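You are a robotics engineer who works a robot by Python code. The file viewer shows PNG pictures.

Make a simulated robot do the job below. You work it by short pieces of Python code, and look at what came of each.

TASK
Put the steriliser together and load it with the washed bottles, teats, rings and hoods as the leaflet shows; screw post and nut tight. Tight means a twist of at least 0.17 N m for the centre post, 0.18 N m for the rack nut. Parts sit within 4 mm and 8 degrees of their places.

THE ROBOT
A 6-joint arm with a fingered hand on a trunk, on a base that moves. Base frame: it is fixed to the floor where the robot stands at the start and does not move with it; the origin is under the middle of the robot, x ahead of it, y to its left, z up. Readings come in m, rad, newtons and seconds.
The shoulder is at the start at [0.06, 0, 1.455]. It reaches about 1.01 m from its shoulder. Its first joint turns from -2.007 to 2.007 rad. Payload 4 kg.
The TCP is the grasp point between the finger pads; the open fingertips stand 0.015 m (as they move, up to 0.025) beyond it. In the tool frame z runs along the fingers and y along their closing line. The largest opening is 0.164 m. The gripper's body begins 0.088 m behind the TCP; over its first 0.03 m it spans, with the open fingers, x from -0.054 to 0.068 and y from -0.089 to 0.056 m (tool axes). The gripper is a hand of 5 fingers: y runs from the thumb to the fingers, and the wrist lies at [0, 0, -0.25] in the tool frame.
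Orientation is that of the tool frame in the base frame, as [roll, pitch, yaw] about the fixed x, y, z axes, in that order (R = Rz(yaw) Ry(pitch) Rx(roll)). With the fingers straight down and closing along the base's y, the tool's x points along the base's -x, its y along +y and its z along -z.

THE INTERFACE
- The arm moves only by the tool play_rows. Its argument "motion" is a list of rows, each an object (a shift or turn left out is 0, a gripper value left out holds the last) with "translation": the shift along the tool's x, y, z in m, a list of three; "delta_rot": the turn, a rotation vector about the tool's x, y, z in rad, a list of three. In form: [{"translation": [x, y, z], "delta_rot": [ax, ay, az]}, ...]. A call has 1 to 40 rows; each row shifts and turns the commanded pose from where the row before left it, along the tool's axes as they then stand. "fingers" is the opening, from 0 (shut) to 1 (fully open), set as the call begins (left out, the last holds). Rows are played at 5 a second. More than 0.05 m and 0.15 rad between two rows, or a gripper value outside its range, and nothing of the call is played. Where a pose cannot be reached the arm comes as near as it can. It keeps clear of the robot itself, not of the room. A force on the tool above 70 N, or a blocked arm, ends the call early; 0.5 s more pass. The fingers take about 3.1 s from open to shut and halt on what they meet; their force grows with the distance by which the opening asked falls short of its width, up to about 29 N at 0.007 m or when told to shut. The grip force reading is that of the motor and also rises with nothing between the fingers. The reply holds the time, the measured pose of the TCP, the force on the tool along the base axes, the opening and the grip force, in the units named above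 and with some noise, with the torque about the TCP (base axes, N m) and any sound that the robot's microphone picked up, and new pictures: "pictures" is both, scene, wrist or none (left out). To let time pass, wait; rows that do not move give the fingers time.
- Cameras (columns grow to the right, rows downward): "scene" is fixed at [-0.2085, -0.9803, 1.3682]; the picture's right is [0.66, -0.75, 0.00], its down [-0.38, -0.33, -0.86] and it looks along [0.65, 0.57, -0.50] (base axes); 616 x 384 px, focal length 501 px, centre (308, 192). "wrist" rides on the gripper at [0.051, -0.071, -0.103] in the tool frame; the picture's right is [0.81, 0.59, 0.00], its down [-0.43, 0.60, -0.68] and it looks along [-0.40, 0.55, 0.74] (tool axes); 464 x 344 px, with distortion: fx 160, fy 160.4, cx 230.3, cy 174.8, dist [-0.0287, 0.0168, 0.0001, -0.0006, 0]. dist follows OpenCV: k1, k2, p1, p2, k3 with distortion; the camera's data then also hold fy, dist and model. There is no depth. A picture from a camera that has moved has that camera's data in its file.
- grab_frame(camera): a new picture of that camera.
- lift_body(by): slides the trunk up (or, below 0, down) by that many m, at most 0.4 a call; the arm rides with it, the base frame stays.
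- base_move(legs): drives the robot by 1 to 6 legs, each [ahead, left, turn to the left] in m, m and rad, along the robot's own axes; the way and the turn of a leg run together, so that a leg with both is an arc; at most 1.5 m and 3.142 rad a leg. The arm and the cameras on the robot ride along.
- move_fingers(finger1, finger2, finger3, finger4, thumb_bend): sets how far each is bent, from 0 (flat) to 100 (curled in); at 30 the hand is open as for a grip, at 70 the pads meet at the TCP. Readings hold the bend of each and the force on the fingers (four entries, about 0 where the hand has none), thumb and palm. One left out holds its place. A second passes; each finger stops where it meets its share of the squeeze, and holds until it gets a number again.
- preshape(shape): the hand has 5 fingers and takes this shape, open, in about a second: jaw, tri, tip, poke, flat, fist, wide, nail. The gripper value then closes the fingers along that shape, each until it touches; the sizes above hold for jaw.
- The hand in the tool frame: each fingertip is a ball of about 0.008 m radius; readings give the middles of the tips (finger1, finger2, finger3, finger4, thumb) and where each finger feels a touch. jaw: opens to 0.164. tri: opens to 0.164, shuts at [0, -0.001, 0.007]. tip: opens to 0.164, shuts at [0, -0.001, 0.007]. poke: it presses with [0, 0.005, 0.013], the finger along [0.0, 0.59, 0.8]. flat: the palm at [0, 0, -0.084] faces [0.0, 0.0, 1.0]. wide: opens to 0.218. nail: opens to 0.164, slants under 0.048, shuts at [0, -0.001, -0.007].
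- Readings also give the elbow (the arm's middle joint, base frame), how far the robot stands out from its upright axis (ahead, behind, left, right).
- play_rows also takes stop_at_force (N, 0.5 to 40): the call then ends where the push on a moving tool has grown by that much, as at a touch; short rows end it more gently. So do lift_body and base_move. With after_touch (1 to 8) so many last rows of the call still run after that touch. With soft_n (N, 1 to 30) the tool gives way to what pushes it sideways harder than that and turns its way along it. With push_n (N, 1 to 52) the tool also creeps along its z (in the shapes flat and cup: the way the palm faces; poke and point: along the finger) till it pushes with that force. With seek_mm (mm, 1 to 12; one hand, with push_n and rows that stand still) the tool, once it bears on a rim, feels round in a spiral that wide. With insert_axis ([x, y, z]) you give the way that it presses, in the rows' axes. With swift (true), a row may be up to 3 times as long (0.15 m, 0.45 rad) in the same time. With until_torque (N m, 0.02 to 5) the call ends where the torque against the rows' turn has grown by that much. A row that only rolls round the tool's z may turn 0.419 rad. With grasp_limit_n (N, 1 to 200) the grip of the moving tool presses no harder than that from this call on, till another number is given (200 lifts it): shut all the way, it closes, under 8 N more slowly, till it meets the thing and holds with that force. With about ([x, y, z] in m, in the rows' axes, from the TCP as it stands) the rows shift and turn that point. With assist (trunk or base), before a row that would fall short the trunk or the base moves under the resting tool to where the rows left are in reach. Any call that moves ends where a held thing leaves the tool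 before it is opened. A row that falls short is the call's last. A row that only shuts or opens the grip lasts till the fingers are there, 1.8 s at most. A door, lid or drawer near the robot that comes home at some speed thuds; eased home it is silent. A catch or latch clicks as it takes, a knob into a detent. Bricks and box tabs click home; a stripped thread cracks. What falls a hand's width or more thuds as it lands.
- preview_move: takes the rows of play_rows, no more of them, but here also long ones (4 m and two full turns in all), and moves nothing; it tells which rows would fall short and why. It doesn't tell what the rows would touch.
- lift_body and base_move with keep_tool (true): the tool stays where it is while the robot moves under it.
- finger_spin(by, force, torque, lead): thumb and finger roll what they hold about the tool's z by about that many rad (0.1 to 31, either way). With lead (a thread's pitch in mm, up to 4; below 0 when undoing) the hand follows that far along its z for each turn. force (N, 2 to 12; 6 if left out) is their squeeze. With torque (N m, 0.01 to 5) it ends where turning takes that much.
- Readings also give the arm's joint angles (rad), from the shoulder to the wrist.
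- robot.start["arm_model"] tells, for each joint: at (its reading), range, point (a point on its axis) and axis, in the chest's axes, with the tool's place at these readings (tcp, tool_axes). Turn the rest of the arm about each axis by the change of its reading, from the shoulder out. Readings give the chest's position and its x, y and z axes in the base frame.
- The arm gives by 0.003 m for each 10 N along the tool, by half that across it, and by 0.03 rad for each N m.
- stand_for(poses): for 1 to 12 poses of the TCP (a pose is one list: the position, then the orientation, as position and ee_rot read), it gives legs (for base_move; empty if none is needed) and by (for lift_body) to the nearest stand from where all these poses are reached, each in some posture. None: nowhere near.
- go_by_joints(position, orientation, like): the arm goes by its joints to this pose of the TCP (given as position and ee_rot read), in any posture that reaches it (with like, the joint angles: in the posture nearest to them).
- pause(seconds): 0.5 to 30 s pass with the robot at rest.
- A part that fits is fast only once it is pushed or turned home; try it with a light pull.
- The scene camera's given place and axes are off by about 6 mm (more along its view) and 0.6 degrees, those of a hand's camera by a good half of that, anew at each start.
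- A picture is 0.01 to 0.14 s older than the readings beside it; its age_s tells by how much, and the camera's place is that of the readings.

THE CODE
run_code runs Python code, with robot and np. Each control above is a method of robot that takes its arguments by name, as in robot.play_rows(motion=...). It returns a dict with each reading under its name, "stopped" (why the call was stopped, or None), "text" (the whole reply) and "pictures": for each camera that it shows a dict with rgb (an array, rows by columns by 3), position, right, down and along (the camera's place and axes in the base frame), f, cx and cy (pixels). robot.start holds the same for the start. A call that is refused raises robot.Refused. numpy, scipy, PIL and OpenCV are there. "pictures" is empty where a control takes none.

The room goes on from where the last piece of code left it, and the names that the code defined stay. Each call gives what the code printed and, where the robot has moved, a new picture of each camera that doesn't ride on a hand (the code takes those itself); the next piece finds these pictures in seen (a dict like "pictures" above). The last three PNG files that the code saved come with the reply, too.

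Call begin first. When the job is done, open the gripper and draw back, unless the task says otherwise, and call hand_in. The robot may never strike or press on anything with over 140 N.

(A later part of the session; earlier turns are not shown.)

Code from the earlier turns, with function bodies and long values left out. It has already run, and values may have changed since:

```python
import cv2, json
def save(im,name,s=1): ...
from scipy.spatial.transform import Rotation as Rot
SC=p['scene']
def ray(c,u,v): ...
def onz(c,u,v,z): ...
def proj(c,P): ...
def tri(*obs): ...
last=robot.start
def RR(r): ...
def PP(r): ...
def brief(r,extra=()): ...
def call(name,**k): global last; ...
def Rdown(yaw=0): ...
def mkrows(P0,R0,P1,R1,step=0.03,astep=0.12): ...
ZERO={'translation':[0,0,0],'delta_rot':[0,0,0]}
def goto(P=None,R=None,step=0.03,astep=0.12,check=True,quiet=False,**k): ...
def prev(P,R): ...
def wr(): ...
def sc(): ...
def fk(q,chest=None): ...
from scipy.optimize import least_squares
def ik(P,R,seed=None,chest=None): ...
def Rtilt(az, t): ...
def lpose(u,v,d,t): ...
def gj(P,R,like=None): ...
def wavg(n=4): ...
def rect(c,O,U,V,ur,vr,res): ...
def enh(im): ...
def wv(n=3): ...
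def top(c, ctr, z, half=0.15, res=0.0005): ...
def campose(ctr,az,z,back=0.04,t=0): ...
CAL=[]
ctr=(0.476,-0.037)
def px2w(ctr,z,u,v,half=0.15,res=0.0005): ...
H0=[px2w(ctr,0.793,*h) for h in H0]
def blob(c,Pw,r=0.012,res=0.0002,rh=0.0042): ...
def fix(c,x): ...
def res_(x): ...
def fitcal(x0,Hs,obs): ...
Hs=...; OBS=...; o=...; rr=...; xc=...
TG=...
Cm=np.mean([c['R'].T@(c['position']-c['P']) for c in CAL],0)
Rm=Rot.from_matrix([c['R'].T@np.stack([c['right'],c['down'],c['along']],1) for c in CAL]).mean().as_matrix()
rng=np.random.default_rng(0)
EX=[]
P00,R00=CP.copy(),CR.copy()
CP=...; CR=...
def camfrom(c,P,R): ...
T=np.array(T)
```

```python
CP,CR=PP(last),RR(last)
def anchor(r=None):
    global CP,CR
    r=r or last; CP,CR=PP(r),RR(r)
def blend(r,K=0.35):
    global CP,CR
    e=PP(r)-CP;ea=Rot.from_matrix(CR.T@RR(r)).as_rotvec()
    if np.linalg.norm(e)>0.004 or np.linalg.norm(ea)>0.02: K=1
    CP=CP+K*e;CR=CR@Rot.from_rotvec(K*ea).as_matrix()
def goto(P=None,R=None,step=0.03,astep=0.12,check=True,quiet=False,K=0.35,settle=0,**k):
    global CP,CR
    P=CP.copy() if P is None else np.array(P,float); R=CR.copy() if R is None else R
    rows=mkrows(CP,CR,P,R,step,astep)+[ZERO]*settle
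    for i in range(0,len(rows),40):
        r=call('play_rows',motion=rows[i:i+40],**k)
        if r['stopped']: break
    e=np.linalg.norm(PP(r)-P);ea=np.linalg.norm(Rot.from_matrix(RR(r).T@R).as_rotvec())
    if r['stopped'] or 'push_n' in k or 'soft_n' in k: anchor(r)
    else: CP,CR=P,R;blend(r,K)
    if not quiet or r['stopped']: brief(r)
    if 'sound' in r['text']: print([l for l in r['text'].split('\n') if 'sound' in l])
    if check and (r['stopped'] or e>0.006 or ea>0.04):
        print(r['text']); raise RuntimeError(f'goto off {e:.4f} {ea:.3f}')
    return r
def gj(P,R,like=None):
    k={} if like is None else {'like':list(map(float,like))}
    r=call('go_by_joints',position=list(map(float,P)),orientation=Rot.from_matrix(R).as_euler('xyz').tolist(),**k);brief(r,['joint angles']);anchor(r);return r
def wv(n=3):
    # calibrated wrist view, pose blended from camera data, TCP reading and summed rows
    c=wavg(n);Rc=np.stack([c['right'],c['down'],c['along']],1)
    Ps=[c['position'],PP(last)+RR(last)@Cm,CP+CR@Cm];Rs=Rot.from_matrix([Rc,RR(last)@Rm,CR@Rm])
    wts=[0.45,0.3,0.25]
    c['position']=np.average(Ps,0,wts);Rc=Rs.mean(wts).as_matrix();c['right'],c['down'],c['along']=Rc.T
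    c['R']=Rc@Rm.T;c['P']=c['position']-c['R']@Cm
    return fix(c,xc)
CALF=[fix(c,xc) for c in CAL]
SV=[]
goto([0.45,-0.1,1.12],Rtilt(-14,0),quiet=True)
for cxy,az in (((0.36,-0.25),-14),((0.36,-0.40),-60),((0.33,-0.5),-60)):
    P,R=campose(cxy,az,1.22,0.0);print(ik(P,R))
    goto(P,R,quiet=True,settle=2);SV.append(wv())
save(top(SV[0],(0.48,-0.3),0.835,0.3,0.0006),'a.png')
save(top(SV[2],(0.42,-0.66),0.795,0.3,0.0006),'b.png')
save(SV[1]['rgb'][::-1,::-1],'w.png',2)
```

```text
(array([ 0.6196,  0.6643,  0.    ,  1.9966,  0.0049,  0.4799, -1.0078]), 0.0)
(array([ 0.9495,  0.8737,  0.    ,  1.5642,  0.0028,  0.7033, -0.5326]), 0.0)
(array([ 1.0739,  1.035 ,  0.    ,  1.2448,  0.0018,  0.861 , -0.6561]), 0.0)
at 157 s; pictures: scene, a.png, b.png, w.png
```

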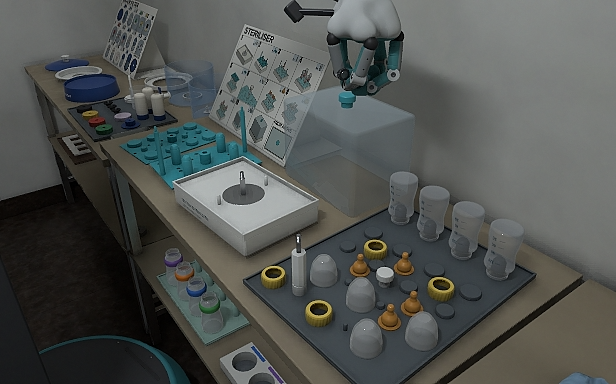

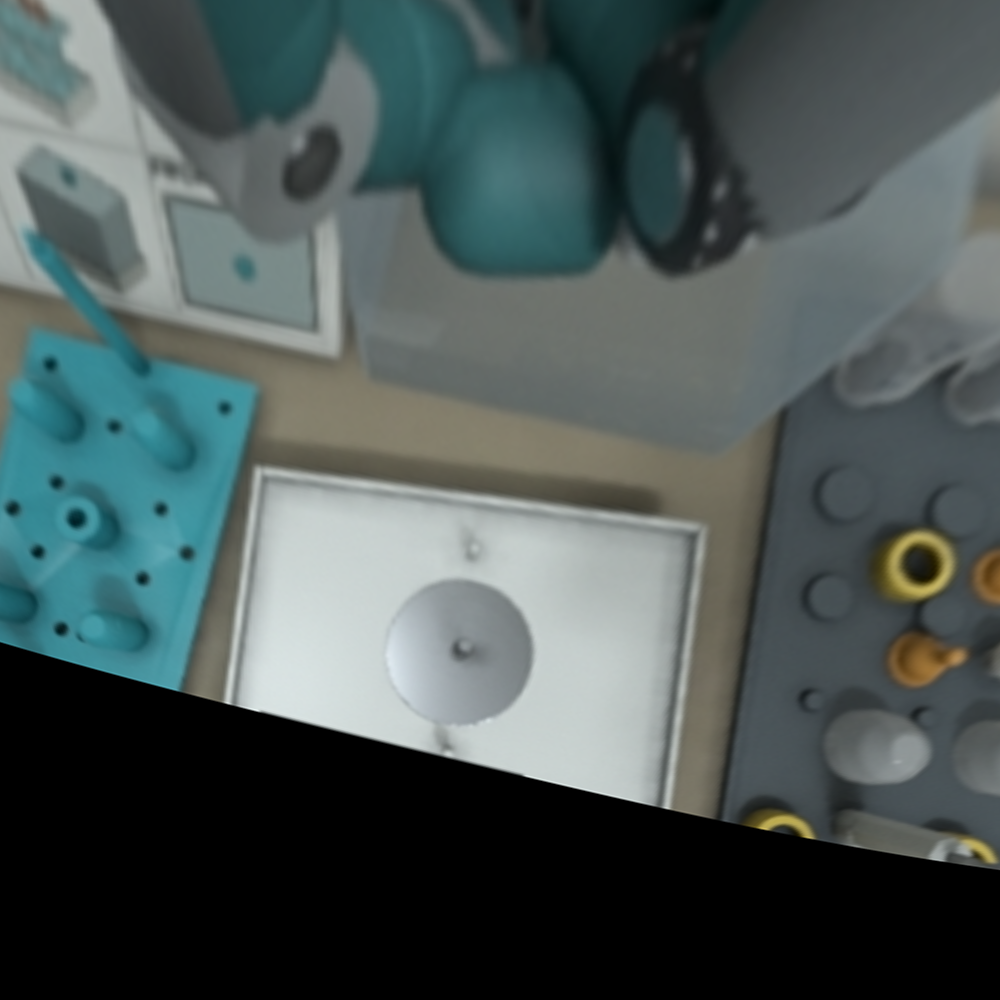

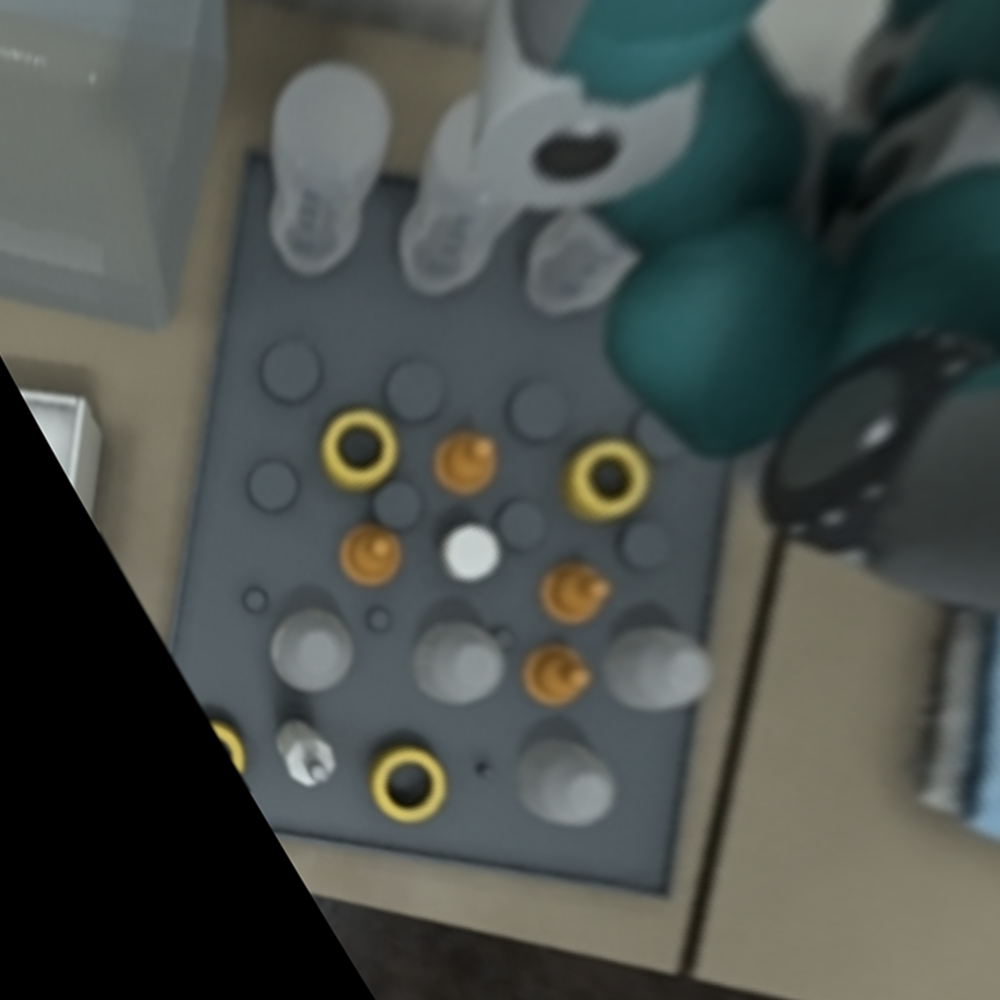

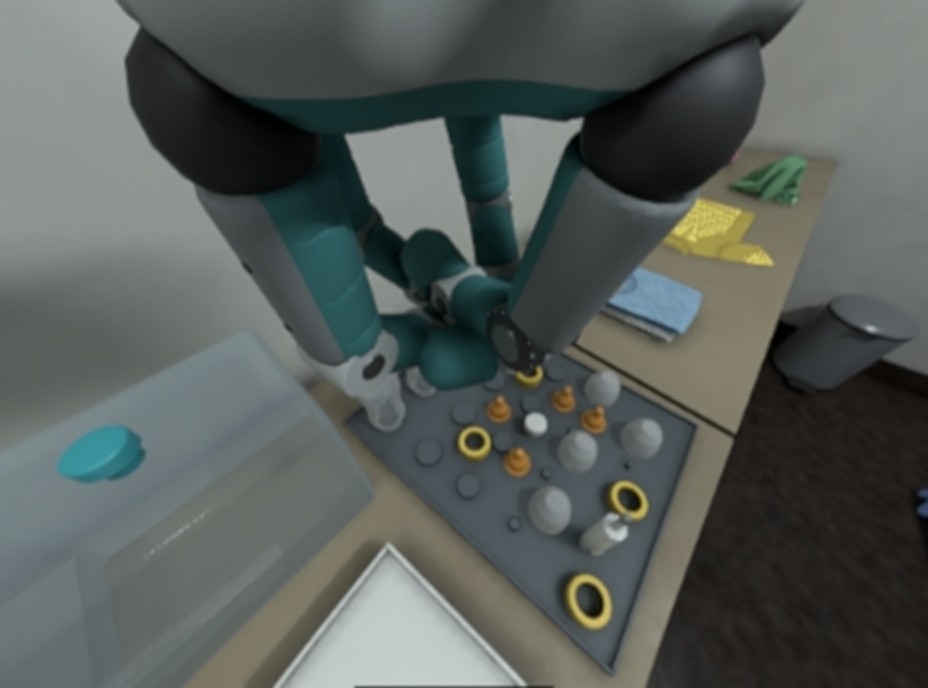

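```python
B0=np.array([0.39,-0.276])
BV=[]
goto([0.38,-0.35,1.1],Rtilt(-40,0),quiet=True)
for az,back in ((-190,0.07),(-100,0.07),(-10,0.07),(70,0.07)):
    P,R=campose(B0,az,1.07,back);print(P,ik(P,R))
    if az==-190: goto([P[0],P[1],1.1],R,quiet=True)
    goto(P,R,quiet=True,settle=2);BV.append(wv())
ims=[top(c,B0,0.83,0.16,0.0004) for c in BV]
save(np.vstack([np.hstack(ims[:2]),np.hstack(ims[2:])]),'r.png')
```

```text
[ 0.3728 -0.2734  0.967 ] (array([0.7222, 1.0012, 0.    , 1.9985, 0.0068, 0.141 , 1.959 ]), 0.0)
[ 0.3874 -0.2932  0.967 ] (array([0.7321, 1.0195, 0.    , 1.9262, 0.0069, 0.1952, 0.3782]), 0.0)
[ 0.4072 -0.2786  0.967 ] (array([ 0.6776,  1.024 ,  0.    ,  1.909 ,  0.0062,  0.2077, -1.1374]), 0.0)
[ 0.3955 -0.2595  0.967 ] (array([ 0.66  ,  1.0074,  0.    ,  1.9729,  0.0087,  0.1604, -2.5185]), 0.0)
at 177 s; pictures: scene, r.png
```

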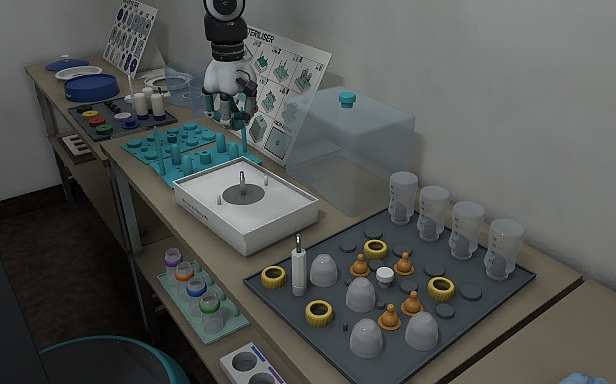

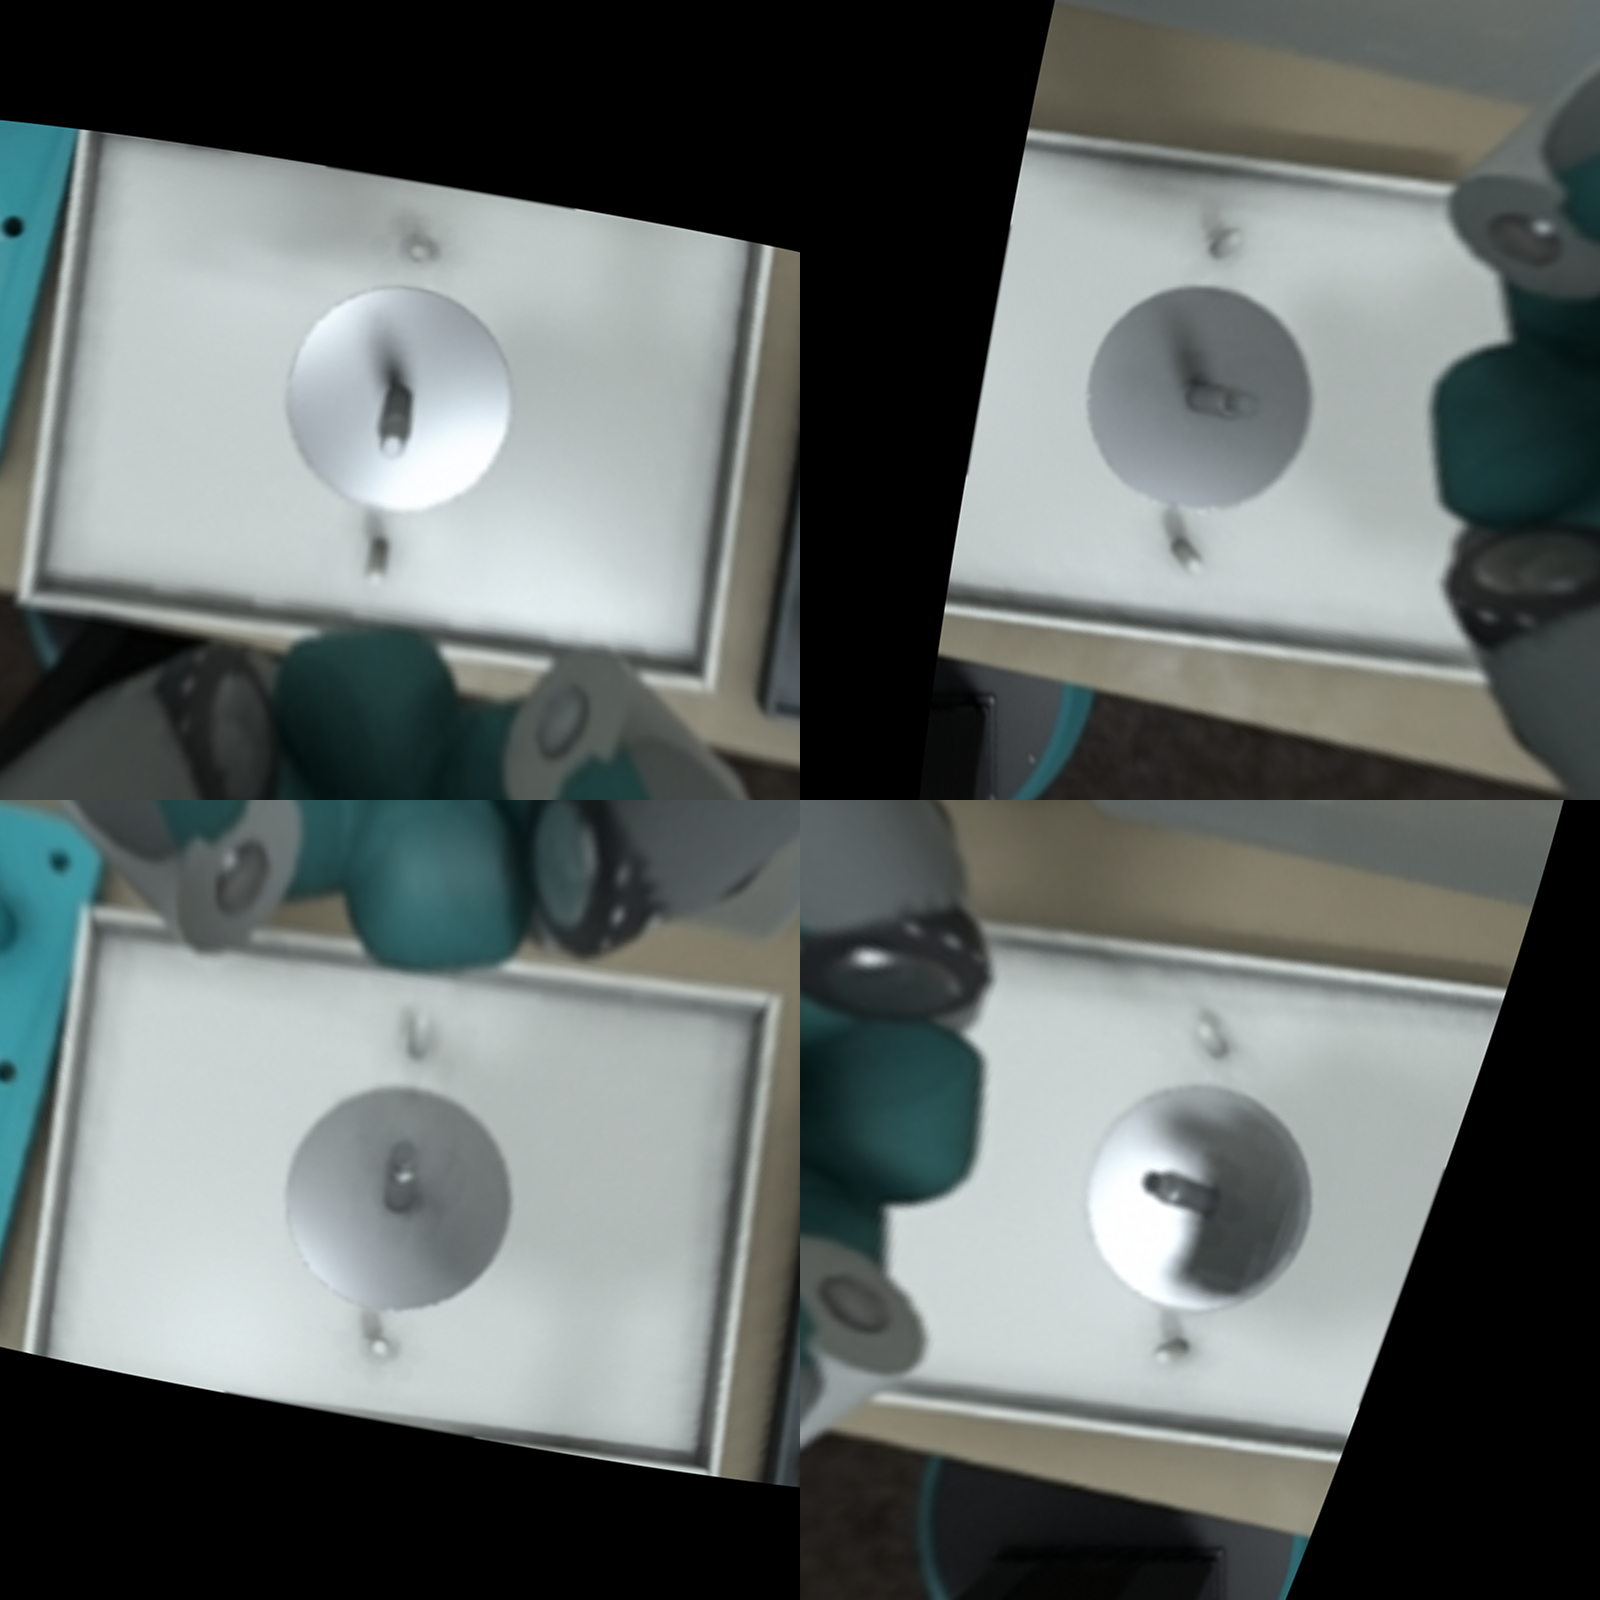

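```python
B0=np.array([0.3907,-0.2756]);BYAW=-7.4
def chest(dz,x=0,y=0,h=0): 
    return {'chest position':[x,y,1.4545+dz],'chest axes':Rot.from_euler('z',h).as_matrix().T.tolist()}
for dz in (-0.1,-0.2,-0.3):
    print('dz',dz)
    for z in (0.8,0.9,1.0,1.1,1.25):
        out=[]
        for r in (0.32,0.38,0.43,0.5,0.6,0.66,0.7,0.73):
            q,e=ik(np.array([0.06+r,0,z]),Rdown(-68),[0,1,0,1.9,0,0.4,-0.4],chest(dz))
            out.append(f'{q[3]:.2f}/{q[5]:.2f}'+('!' if e>0.001 else ' '))
        print(z,*out)
LR0=Hs.mean(0);print(LR0)
ims=[top(CALF[i],LR0,0.818,0.04,0.0002) for i in (0,1,2,3,4,5,12,16)]
save(np.vstack([np.hstack(ims[:4]),np.hstack(ims[4:])]),'r.png')
print([CALF[i]['position'] for i in (0,1,2,3,4,5,12,16)])
```

```text
dz -0.1
0.8 2.12/-0.15  1.97/-0.00  1.82/0.12  1.60/0.29  1.18/0.55  0.81/0.76  0.21/1.06! 0.21/1.03!
0.9 2.31/-0.03  2.15/0.11  2.00/0.22  1.78/0.37  1.38/0.60  1.08/0.77  0.79/0.92  0.40/1.11 
1.0 2.44/0.18  2.27/0.29  2.11/0.38  1.88/0.50  1.50/0.71  1.21/0.85  0.97/0.97  0.71/1.10 
1.1 2.49/0.46  2.31/0.53  2.16/0.59  1.92/0.69  1.54/0.85  1.25/0.98  1.02/1.09  0.79/1.20 
1.25 2.40/0.94  2.23/0.94  2.08/0.96  1.85/1.01  1.46/1.13  1.17/1.25  0.91/1.35  0.72/1.41!
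dz -0.2
0.8 2.31/-0.03  2.15/0.11  2.00/0.22  1.78/0.37  1.38/0.60  1.08/0.77  0.79/0.92  0.40/1.11 
0.9 2.44/0.18  2.27/0.29  2.11/0.38  1.88/0.50  1.50/0.71  1.21/0.85  0.97/0.97  0.71/1.10 
1.0 2.49/0.46  2.31/0.53  2.16/0.59  1.92/0.69  1.54/0.85  1.25/0.98  1.02/1.09  0.79/1.20 
1.1 2.45/0.78  2.28/0.80  2.12/0.83  1.89/0.90  1.51/1.03  1.22/1.15  0.98/1.25  0.73/1.36 
1.25 2.24/1.22! 2.08/1.20  1.94/1.21  1.71/1.24  1.32/1.35  1.05/1.41! 0.92/1.41! 0.82/1.41!
dz -0.3
0.8 2.44/0.18  2.27/0.29  2.11/0.38  1.88/0.50  1.50/0.71  1.21/0.85  0.97/0.97  0.71/1.10 
0.9 2.49/0.46  2.31/0.53  2.16/0.59  1.92/0.69  1.54/0.85  1.25/0.98  1.02/1.09  0.79/1.20 
1.0 2.45/0.78  2.28/0.80  2.12/0.83  1.89/0.90  1.51/1.03  1.22/1.15  0.98/1.25  0.73/1.36 
1.1 2.33/1.08  2.16/1.07  2.02/1.08  1.79/1.12  1.40/1.24  1.09/1.35  0.88/1.41! 0.78/1.41!
1.25 2.03/1.41! 1.90/1.41! 1.77/1.41! 1.57/1.41! 1.27/1.41! 1.08/1.41! 0.96/1.41! 0.86/1.41!
[ 0.4743 -0.038   0.7935]
[array([ 0.4211, -0.0244,  1.0737]), array([ 0.4333, -0.0727,  1.0742]), array([ 0.4819, -0.091 ,  1.0732]), array([0.4538, 0.015 , 1.0744]), array([0.5068, 0.0092, 1.0741]), array([ 0.5309, -0.0357,  1.0738]), array([0.4238, 0.126 , 1.088 ]), array([ 0.4012, -0.1996,  1.0889])]
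at 177 s; pictures: r.png
```

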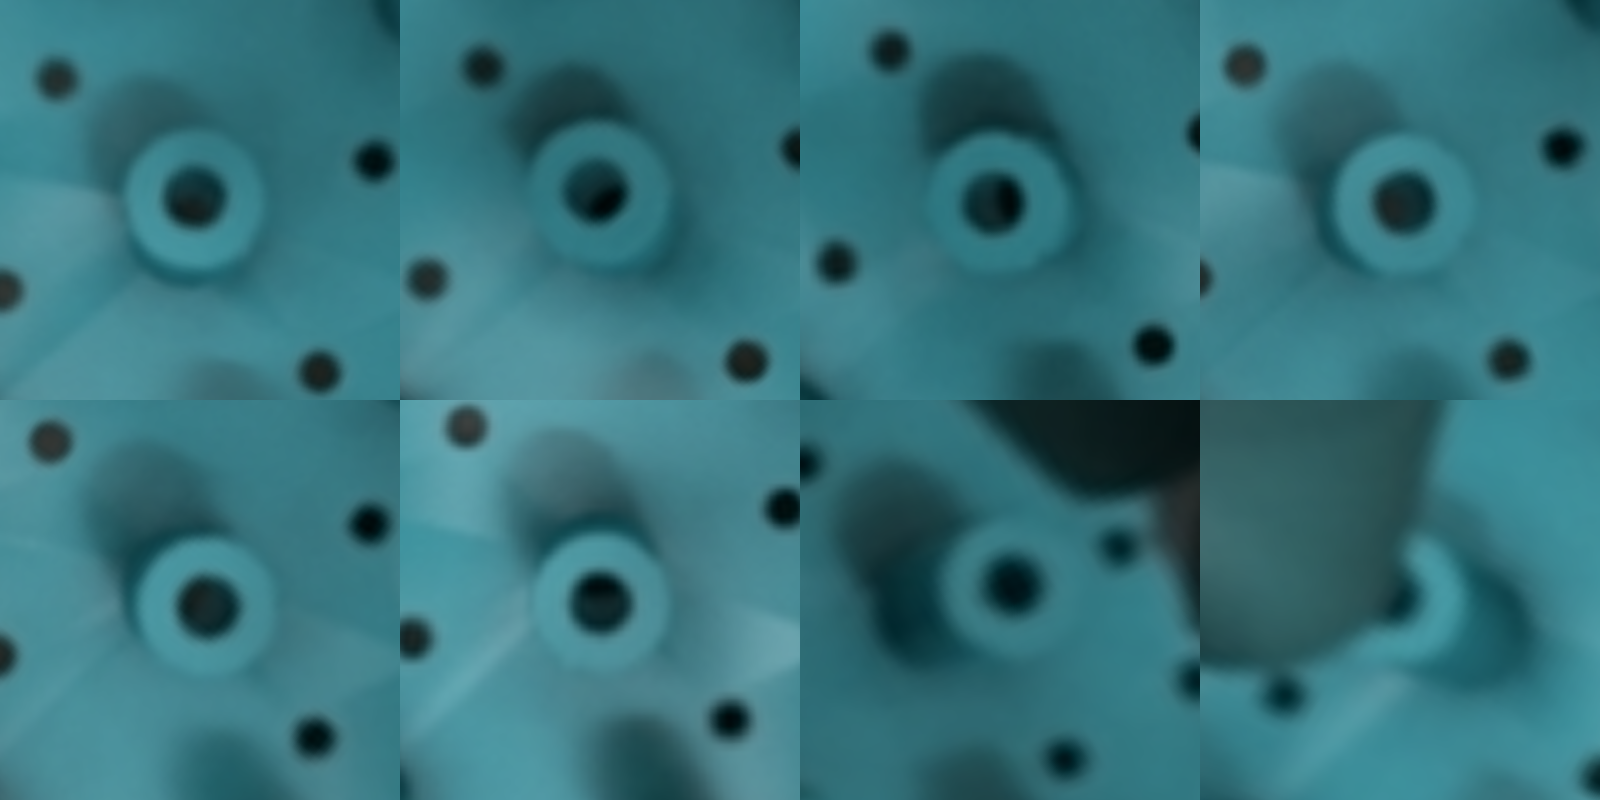

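```python
goto([0.42,-0.2,1.02],Rtilt(-14,0),quiet=True)
r=call('lift_body',by=-0.26,keep_tool=True);brief(r,['joint angles','chest position']);anchor()
def fing(f,n=3,**k):
    r=call('play_rows',motion=[ZERO]*n,fingers=float(f),**k);return r
ims=[];sims=[]
for s in ('jaw','tri','tip','nail'):
    call('preshape',shape=s)
    for f in (0.45,0.3,0.17):
        r=fing(f,6);print(s,f,r['opening'],r['bend'],r['fingertips'])
        if f==0.3: ims.append(wr()['rgb'][::-1,::-1]);sims.append(sc()['rgb'][:130,150:330])
save(np.vstack([np.hstack(ims[:2]),np.hstack(ims[2:])]),'w.png',1.5)
save(np.vstack([np.hstack(sims[:2]),np.hstack(sims[2:])]),'s.png',4)
```

```text
t 185.2 stop None pos [0.421, -0.1983, 1.0203] rot [3.14, 0.007, 1.956] F [0.7, 0.5, 0.5] T [0.05, 0.0, -0.02] op 0.0003 gf 0.0 joint angles:[0.504, 0.178, 0.0, 2.196, -0.003, 0.763, -0.887] chest position:[0.0014, 0.0005, 1.1949]
jaw 0.45 0.0755 [52.0, 52.0, 52.0, 52.0, 51.0] [[0.0414, -0.0143, 0.0054], [0.0263, 0.0361, 0.0062], [-0.0262, 0.0363, 0.0052], [-0.0425, -0.0139, 0.0058], [-0.0012, -0.045, 0.0063]]
jaw 0.3 0.0511 [58.0, 58.0, 58.0, 58.0, 57.0] [[0.0309, -0.0101, 0.0064], [0.0189, 0.0262, 0.0066], [-0.0185, 0.0264, 0.0058], [-0.0317, -0.0096, 0.0058], [-0.0001, -0.033, 0.0062]]
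jaw 0.17 0.0277 [63.0, 63.0, 63.0, 63.0, 63.0] [[0.021, -0.0071, 0.007], [0.0129, 0.0171, 0.0066], [-0.0119, 0.0181, 0.0075], [-0.0198, -0.0067, 0.0068], [0.0, -0.022, 0.0058]]
tri 0.45 0.0731 [0.0, 52.0, 52.0, 0.0, 52.0] [[0.1131, -0.0372, -0.0107], [0.0261, 0.0349, 0.0066], [-0.0263, 0.0355, 0.007], [-0.1133, -0.0366, -0.0115], [0.0, -0.0453, 0.0071]]
tri 0.3 0.0496 [0.0, 58.0, 58.0, 0.0, 58.0] [[0.1131, -0.0357, -0.0117], [0.0195, 0.0268, 0.0063], [-0.0189, 0.0262, 0.0067], [-0.1133, -0.0366, -0.0115], [-0.001, -0.0331, 0.0055]]
tri 0.17 0.0268 [0.0, 63.0, 63.0, 0.0, 64.0] [[0.1106, -0.0364, -0.0088], [0.013, 0.0171, 0.0059], [-0.0134, 0.0168, 0.0057], [-0.1133, -0.0366, -0.0115], [-0.0003, -0.0222, 0.0068]]
tip 0.45 0.0744 [0.0, 52.0, 52.0, 0.0, 52.0] [[0.1108, -0.0362, -0.0082], [0.0264, 0.0353, 0.0065], [-0.0259, 0.036, 0.0057], [-0.1133, -0.0366, -0.0115], [-0.0004, -0.045, 0.0053]]
tip 0.3 0.049 [0.0, 58.0, 58.0, 0.0, 58.0] [[0.113, -0.0361, -0.0109], [0.0185, 0.0262, 0.007], [-0.0192, 0.0261, 0.0072], [-0.1102, -0.0357, -0.0094], [0.0004, -0.0332, 0.0054]]
tip 0.17 0.0279 [0.0, 63.0, 64.0, 0.0, 63.0] [[0.1121, -0.037, -0.0093], [0.0132, 0.0181, 0.0071], [-0.0132, 0.0169, 0.0061], [-0.1125, -0.0353, -0.0098], [0.0005, -0.022, 0.0065]]
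nail 0.45 0.0734 [0.0, 52.0, 52.0, 0.0, 52.0] [[0.1121, -0.037, -0.0093], [0.0268, 0.0357, 0.0063], [-0.0255, 0.0359, 0.0074], [-0.1132, -0.0369, -0.0106], [0.0, -0.0445, 0.0072]]
nail 0.3 0.049 [0.0, 62.0, 62.0, 0.0, 51.0] [[0.1121, -0.037, -0.0093], [0.0182, 0.027, -0.0075], [-0.0189, 0.0255, -0.0069], [-0.1132, -0.0369, -0.0106], [-0.0006, -0.0331, -0.0074]]
nail 0.17 0.0272 [0.0, 70.0, 69.0, 0.0, 57.0] [[0.1135, -0.0362, -0.0117], [0.0133, 0.0169, -0.0081], [-0.013, 0.0181, -0.0071], [-0.1125, -0.0362, -0.0098], [-0.0004, -0.0218, -0.0066]]
at 219 s; pictures: scene, w.png, s.png
```

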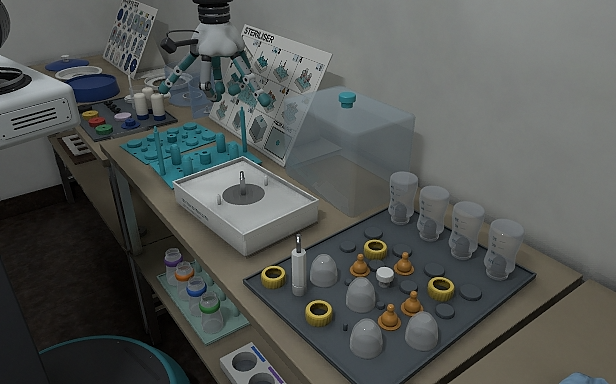

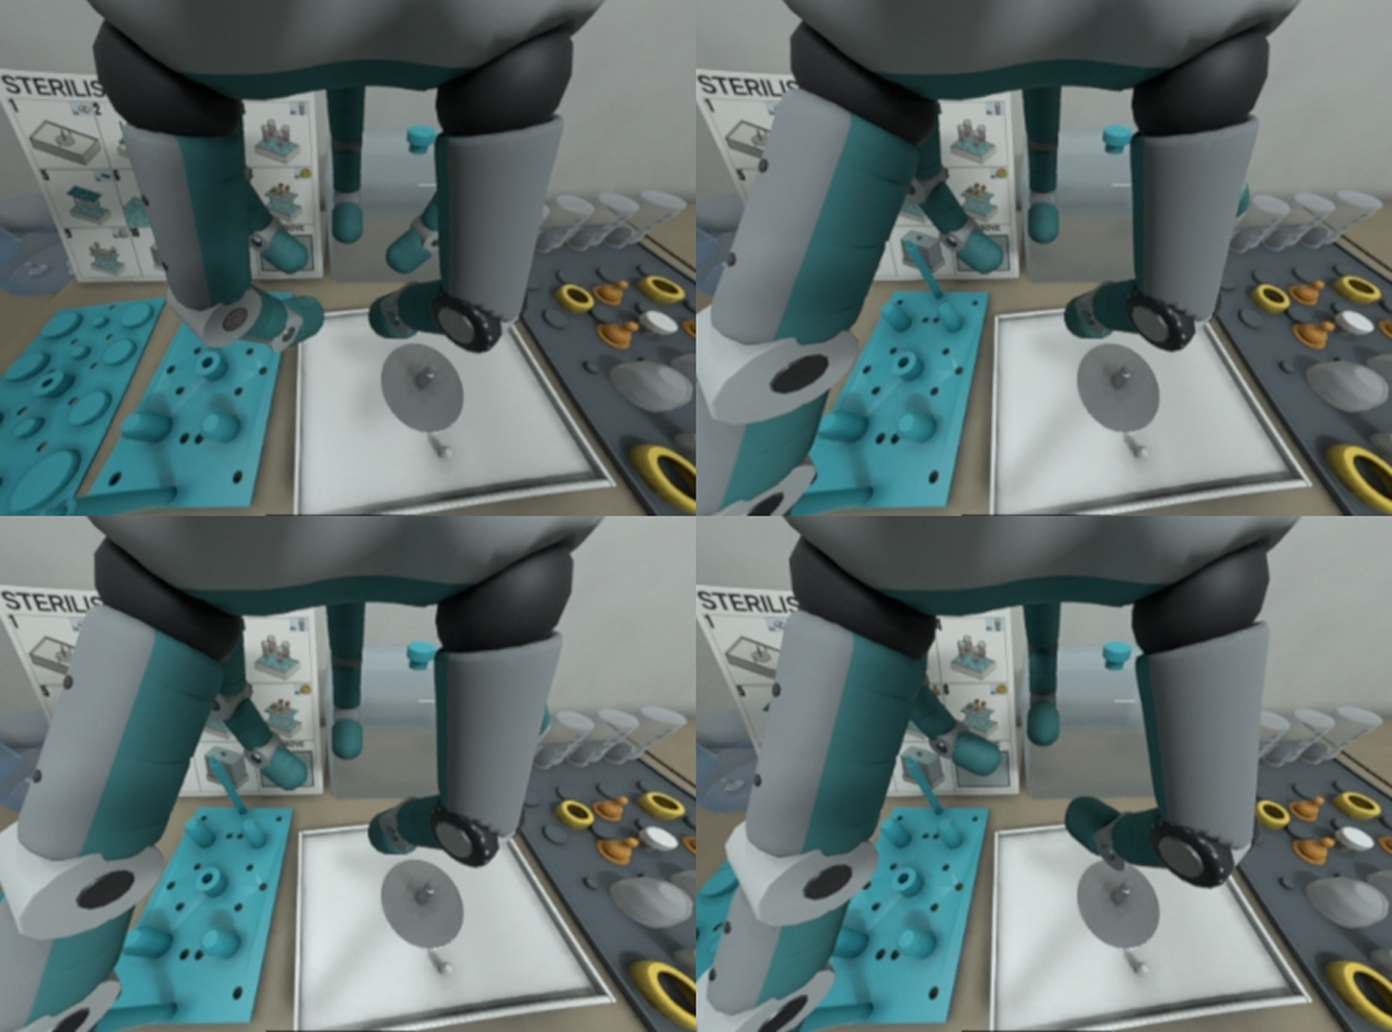

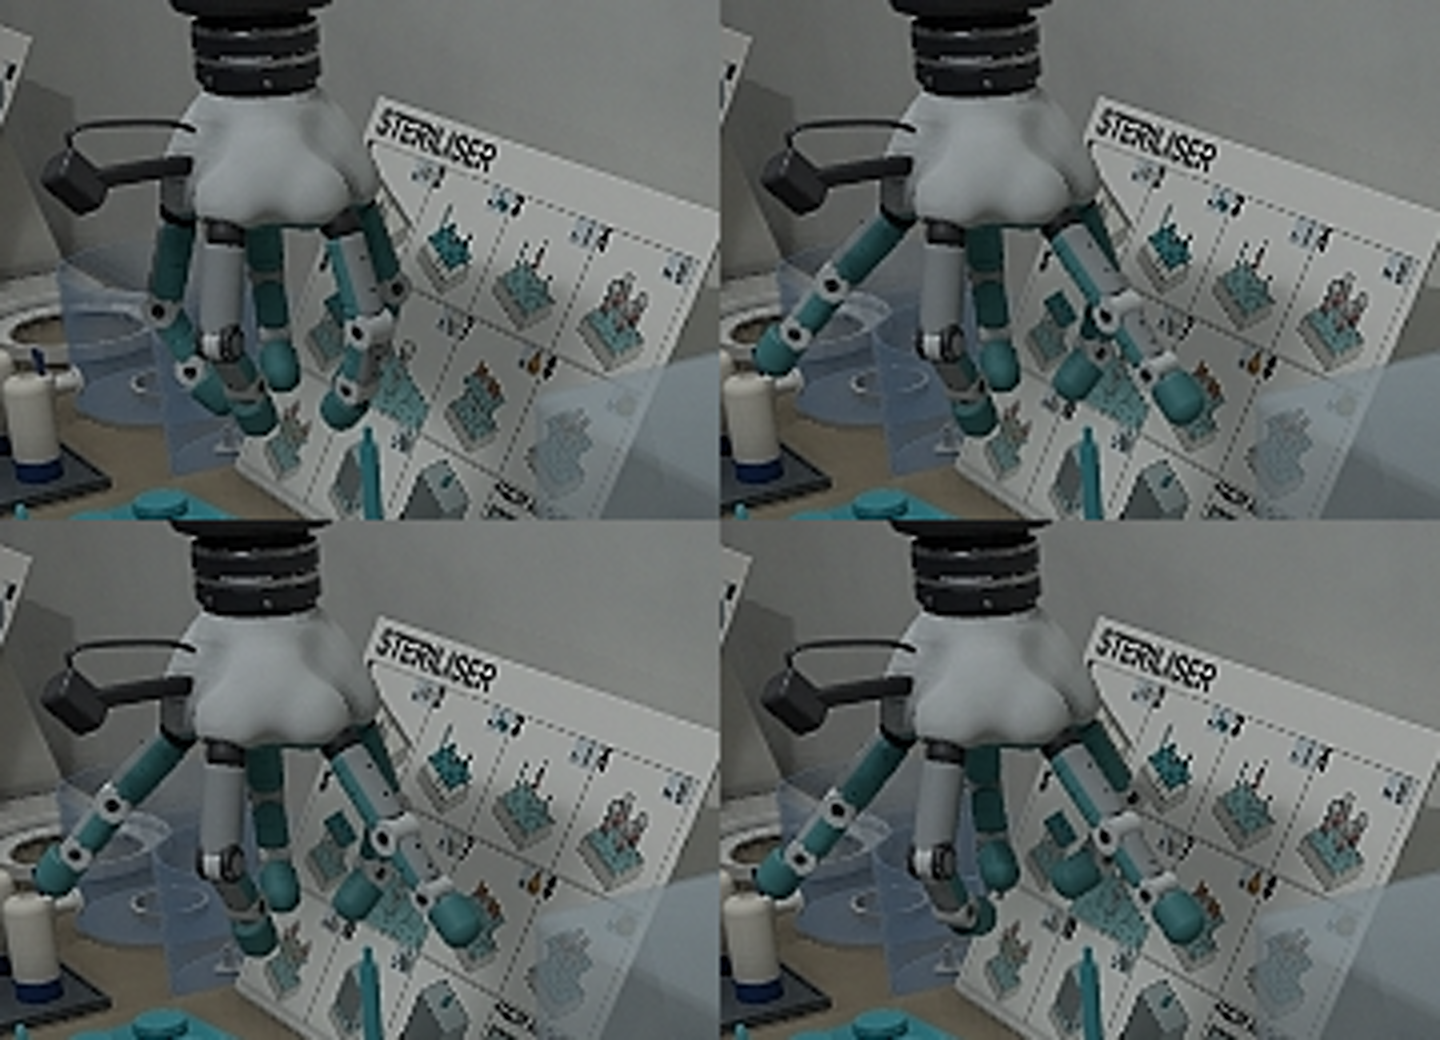

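```python
call('preshape',shape='jaw');fing(0.27,5)
LRY=-14.5
goto([LR0[0],LR0[1],1.0],Rtilt(LRY-90,0),quiet=True)
goto([LR0[0],LR0[1],0.86],Rtilt(LRY-90,0),step=0.015,stop_at_force=5)
goto([LR0[0],LR0[1],0.816],Rtilt(LRY-90,0),step=0.005,stop_at_force=4,settle=2)
print(last['fingertips'],last['finger forces'])
def look(name='w.png',s=2):
    c=wv();save(c['rgb'][::-1,::-1],name,s);return c
def scrop(P,hw=60,hh=45,s=6,name='s.png',n=3):
    L=[sc() for i in range(n)];im=np.mean([x['rgb'] for x in L],0).astype(np.uint8)
    u,v=proj(SC,np.array(P)).astype(int);u0=max(0,u-hw);v0=max(0,v-hh)
    im=cv2.resize(im[v0:v+hh,u0:u+hw],None,fx=s,fy=s,interpolation=cv2.INTER_CUBIC)
    if name: save(np.clip(im*1.3,0,255).astype(np.uint8),name)
    return im
c=look();scrop(PP(last)+[0,0,0.04],80,70,5);
```

```text
t 233.3 stop None pos [0.4749, -0.038, 0.8613] rot [-3.137, 0.004, 0.374] F [1.1, -0.3, 0.0] T [-0.02, 0.01, 0.01] op 0.0447 gf 0.0
t 235.6 stop None pos [0.4737, -0.0382, 0.8168] rot [-3.137, 0.004, 0.374] F [0.5, 0.5, -0.7] T [0.01, 0.0, 0.0] op 0.0447 gf 0.0
[[0.0283, -0.0098, 0.0071], [0.0181, 0.0242, 0.0055], [-0.0176, 0.0251, 0.0078], [-0.0288, -0.0092, 0.0067], [0.0003, -0.0298, 0.0055]] [0.0, 0.0, 0.1, 0.0, 0.0, 0.0]
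at 236 s; pictures: scene, w.png, s.png
```

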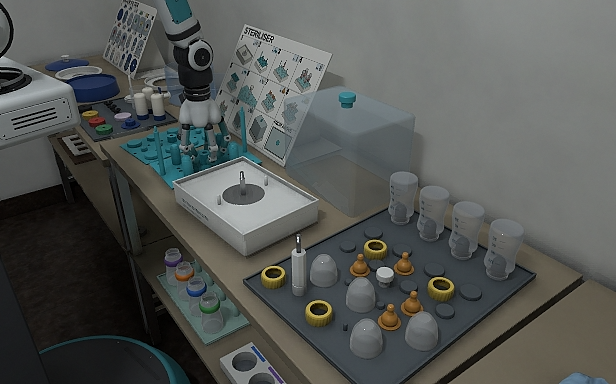

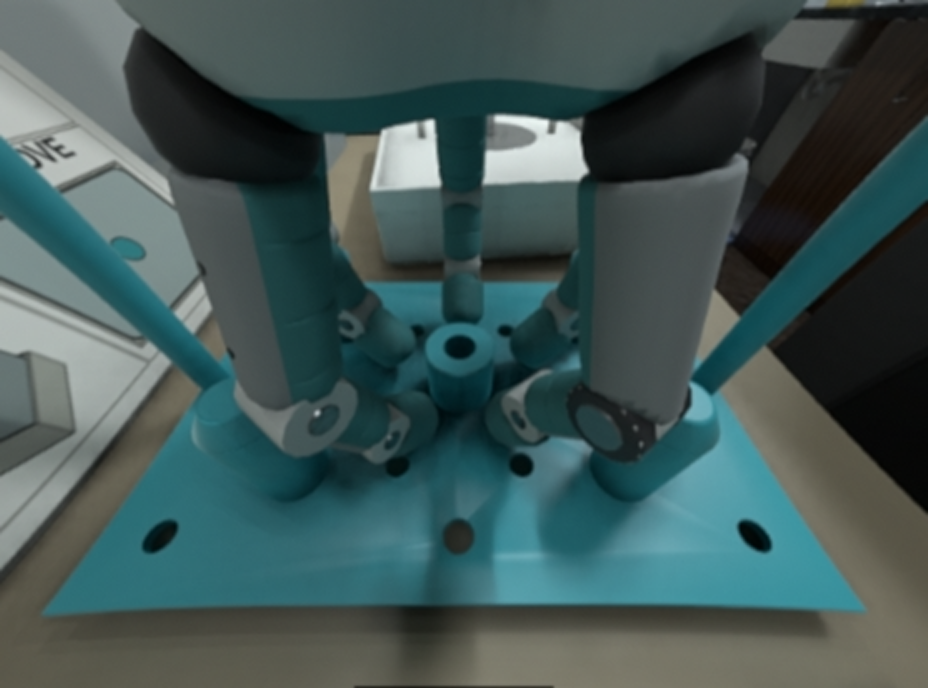

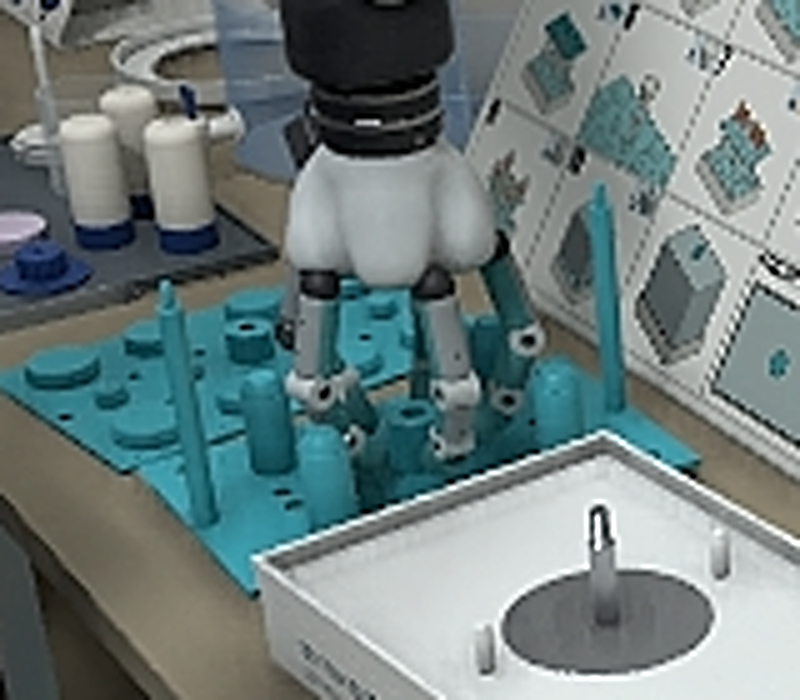

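```python
def Rz(a): return Rot.from_euler('z',a,degrees=True).as_matrix()
LRH=(Hs-LR0)@Rz(LRY); print(LRH)
def toolcam(c):
    d=dict(c);d['position']=Cm.copy();d['right'],d['down'],d['along']=Rm.T;return fix(d,xc)
def camat(c,P,R):
    return fix(camfrom(c,P,R),xc)
def pnp(c,model,O,R,rh=0.0042,tol=0.004,prior=None):
    # pose of a plate with holes, in the frame of camera dict c
    obs=[]
    for m in model:
        h=O+R@m;b=blob(c,h,rh=rh)
        if b is not None and np.linalg.norm(onz(c,*b,h[2])-h)<tol: obs.append((m,b))
    def f(x):
        Rn=Rot.from_rotvec(x[3:]).as_matrix()@R
        return np.r_[np.concatenate([proj(c,O+x[:3]+Rn@m)-b for m,b in obs]),x[:3]*20,x[3:]*3]
    o=least_squares(f,np.zeros(6),x_scale=0.001,loss='soft_l1',f_scale=0.4)
    return O+o.x[:3],Rot.from_rotvec(o.x[3:]).as_matrix()@R,len(obs),round(float(np.std(o.fun[:-6])),2)
def eul(R): return Rot.from_matrix(R).as_euler('xyz',degrees=True)
LRH[:,2]=0
O,R,n,e=pnp(c,LRH,LR0,Rz(LRY));print(O,eul(R),n,e,c['P'])
r=fing(0,8,grasp_limit_n=25);brief(r,['finger forces','fingertips'])
c=wv();O,R,n,e=pnp(c,LRH,LR0,Rz(LRY));print(O,eul(R),n,e)
r=goto(CP+[0,0,0.015],step=0.004,settle=4)
print(r['text'])
c=look();O,R,n,e=pnp(c,LRH,LR0+[0,0,0.015],Rz(LRY));print(O,eul(R),n,e,c['P'])
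```

```text
[[ 0.0991  0.0598  0.0005]
 [ 0.0997 -0.0603  0.0003]
 [ 0.07    0.0081 -0.0004]
 [ 0.0698 -0.0081  0.0004]
 [ 0.024   0.036  -0.0001]
 [-0.0001  0.0601 -0.0003]
 [-0.024   0.0361 -0.0001]
 [ 0.0241 -0.0359 -0.0002]
 [ 0.0001 -0.0601 -0.0006]
 [-0.0238 -0.0359 -0.0003]
 [-0.0698  0.0083  0.0002]
 [-0.0697 -0.0078  0.0002]
 [-0.0997  0.0598  0.0005]
 [-0.0998 -0.0601 -0.0001]]
[ 0.476  -0.0378  0.7953] [  0.3651   0.0531 -14.4289] 3 0.09 [ 0.474  -0.038   0.8168]
t 238.4 stop None pos [0.4739, -0.039, 0.8152] rot [-3.137, 0.004, 0.374] F [-0.3, -0.5, 0.5] T [-0.01, 0.0, -0.02] op 0.0242 gf 18.0 finger forces:[16.4, 16.0, 15.6, 17.0, 14.9, 0.1] fingertips:[[0.018, -0.0049, 0.0061], [0.0107, 0.0148, 0.0054], [-0.0107, 0.0155, 0.0057], [-0.0175, -0.0063, 0.0067], [0.0, -0.0186, 0.0065]]
[ 0.4745 -0.039   0.7965] [ -0.9794   0.0627 -14.7987] 4 0.11
t 240.1 stop None pos [0.4753, -0.0389, 0.8311] rot [-3.137, 0.004, 0.374] F [0.5, 0.5, -1.3] T [-0.01, -0.02, 0.01] op 0.0247 gf 25.4
time: 240.1
position: [0.4753, -0.0389, 0.8311]
ee_rot: [-3.137, 0.004, 0.374]
wrist_force: [0.5, 0.5, -1.3]
mean force: [0.19, 0.2, -2.19]
wrist_torque: [-0.01, -0.02, 0.01]
opening: 0.0247
finger_force: 25.4
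shape: jaw
bend: [65.0, 65.0, 65.0, 65.0, 64.0]
finger forces: [22.3, 22.4, 21.7, 22.6, 22.0, 0.0]
fingertips: [[0.018, -0.0049, 0.0061], [0.0107, 0.0148, 0.0054], [-0.0107, 0.0155, 0.0057], [-0.0175, -0.0063, 0.0067], [0.0008, -0.0191, 0.0053]]
touch: [[0.0137, -0.0044, 0.0065], [0.008, 0.0116, 0.0065], [-0.0076, 0.0108, 0.0065], [-0.0134, -0.004, 0.0056], [0.0013, -0.014, 0.0046]]
joint angles: [0.096, 0.653, 0.0, 2.154, 0.009, 0.339, 1.093]
elbow: [0.3072, -0.0233, 1.4519]
joints allow a turn about the tool's z of: [1.92, -4.014]
trunk travel left (down, up): [-0.723, 0.267]
robot x, y, heading: [-0.0004, -0.0017, 0.0]
stands out: [0.532, 0.308, 0.308, 0.308]
chest position: [0.0017, 0.0012, 1.1947]
chest axes: [[1.0, 0.0, -0.0016], [0.0, 1.0, -0.0006], [0.0016, 0.0006, 1.0]]
[ 0.4752 -0.0388  0.8117] [ -0.2815   0.4446 -14.389 ] 4 0.1 [ 0.4742 -0.0386  0.8311]
at 240 s; pictures: scene, w.png
```

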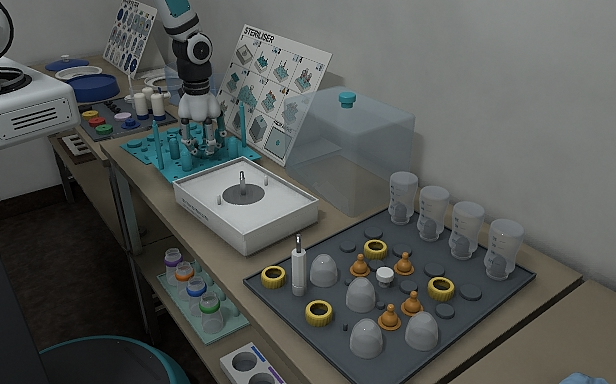

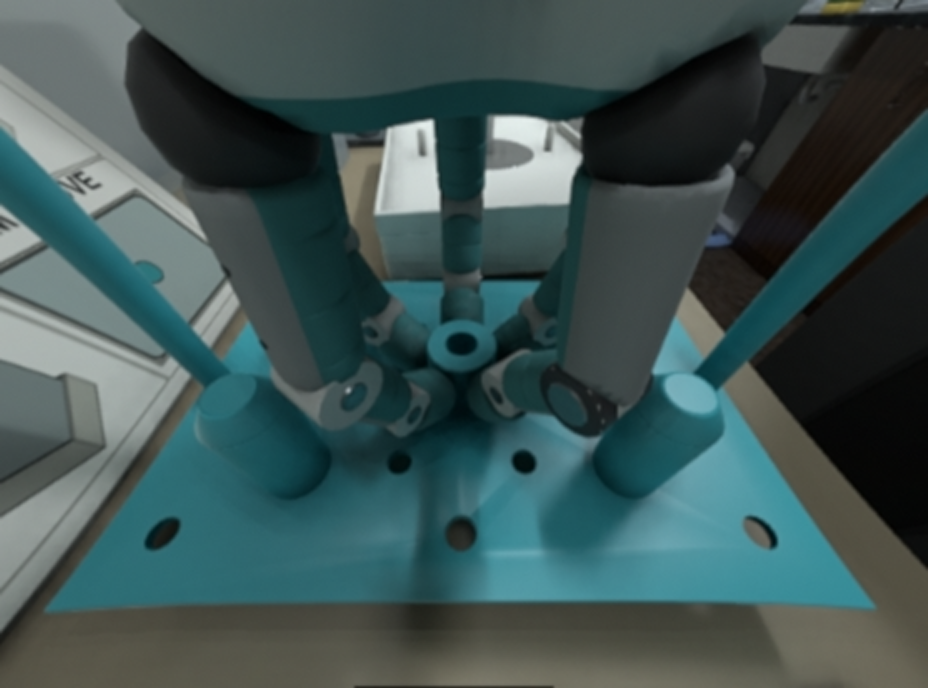

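```python
goto([CP[0],CP[1],0.94],step=0.015,quiet=True)
goto([0.42,-0.15,0.94],Rtilt(BYAW-0.1,0),step=0.015,astep=0.08,quiet=True)
goto([B0[0],B0[1],0.94],Rtilt(BYAW-0.1,0),step=0.015,quiet=True,settle=2)
goto([B0[0],B0[1],0.912],Rtilt(BYAW-0.1,0),step=0.005,stop_at_force=4,settle=2)
c=look();O,R,n,e=pnp(c,LRH,c['P']-[0,0,0.02],Rz(BYAW+90));print(O,eul(R),n,e,c['P'])
scrop(PP(last)+[0,0,-0.02],90,70,5);
```

```text
t 252.1 stop None pos [0.391, -0.2758, 0.912] rot [3.137, 0.002, 2.07] F [0.6, -0.7, -3.2] T [0.0, -0.02, 0.0] op 0.025 gf 25.3
[ 0.391  -0.2749  0.8901] [ 1.5402 -0.3901 82.9309] 5 0.19 [ 0.3909 -0.2757  0.9119]
at 252 s; pictures: scene, w.png, s.png
```

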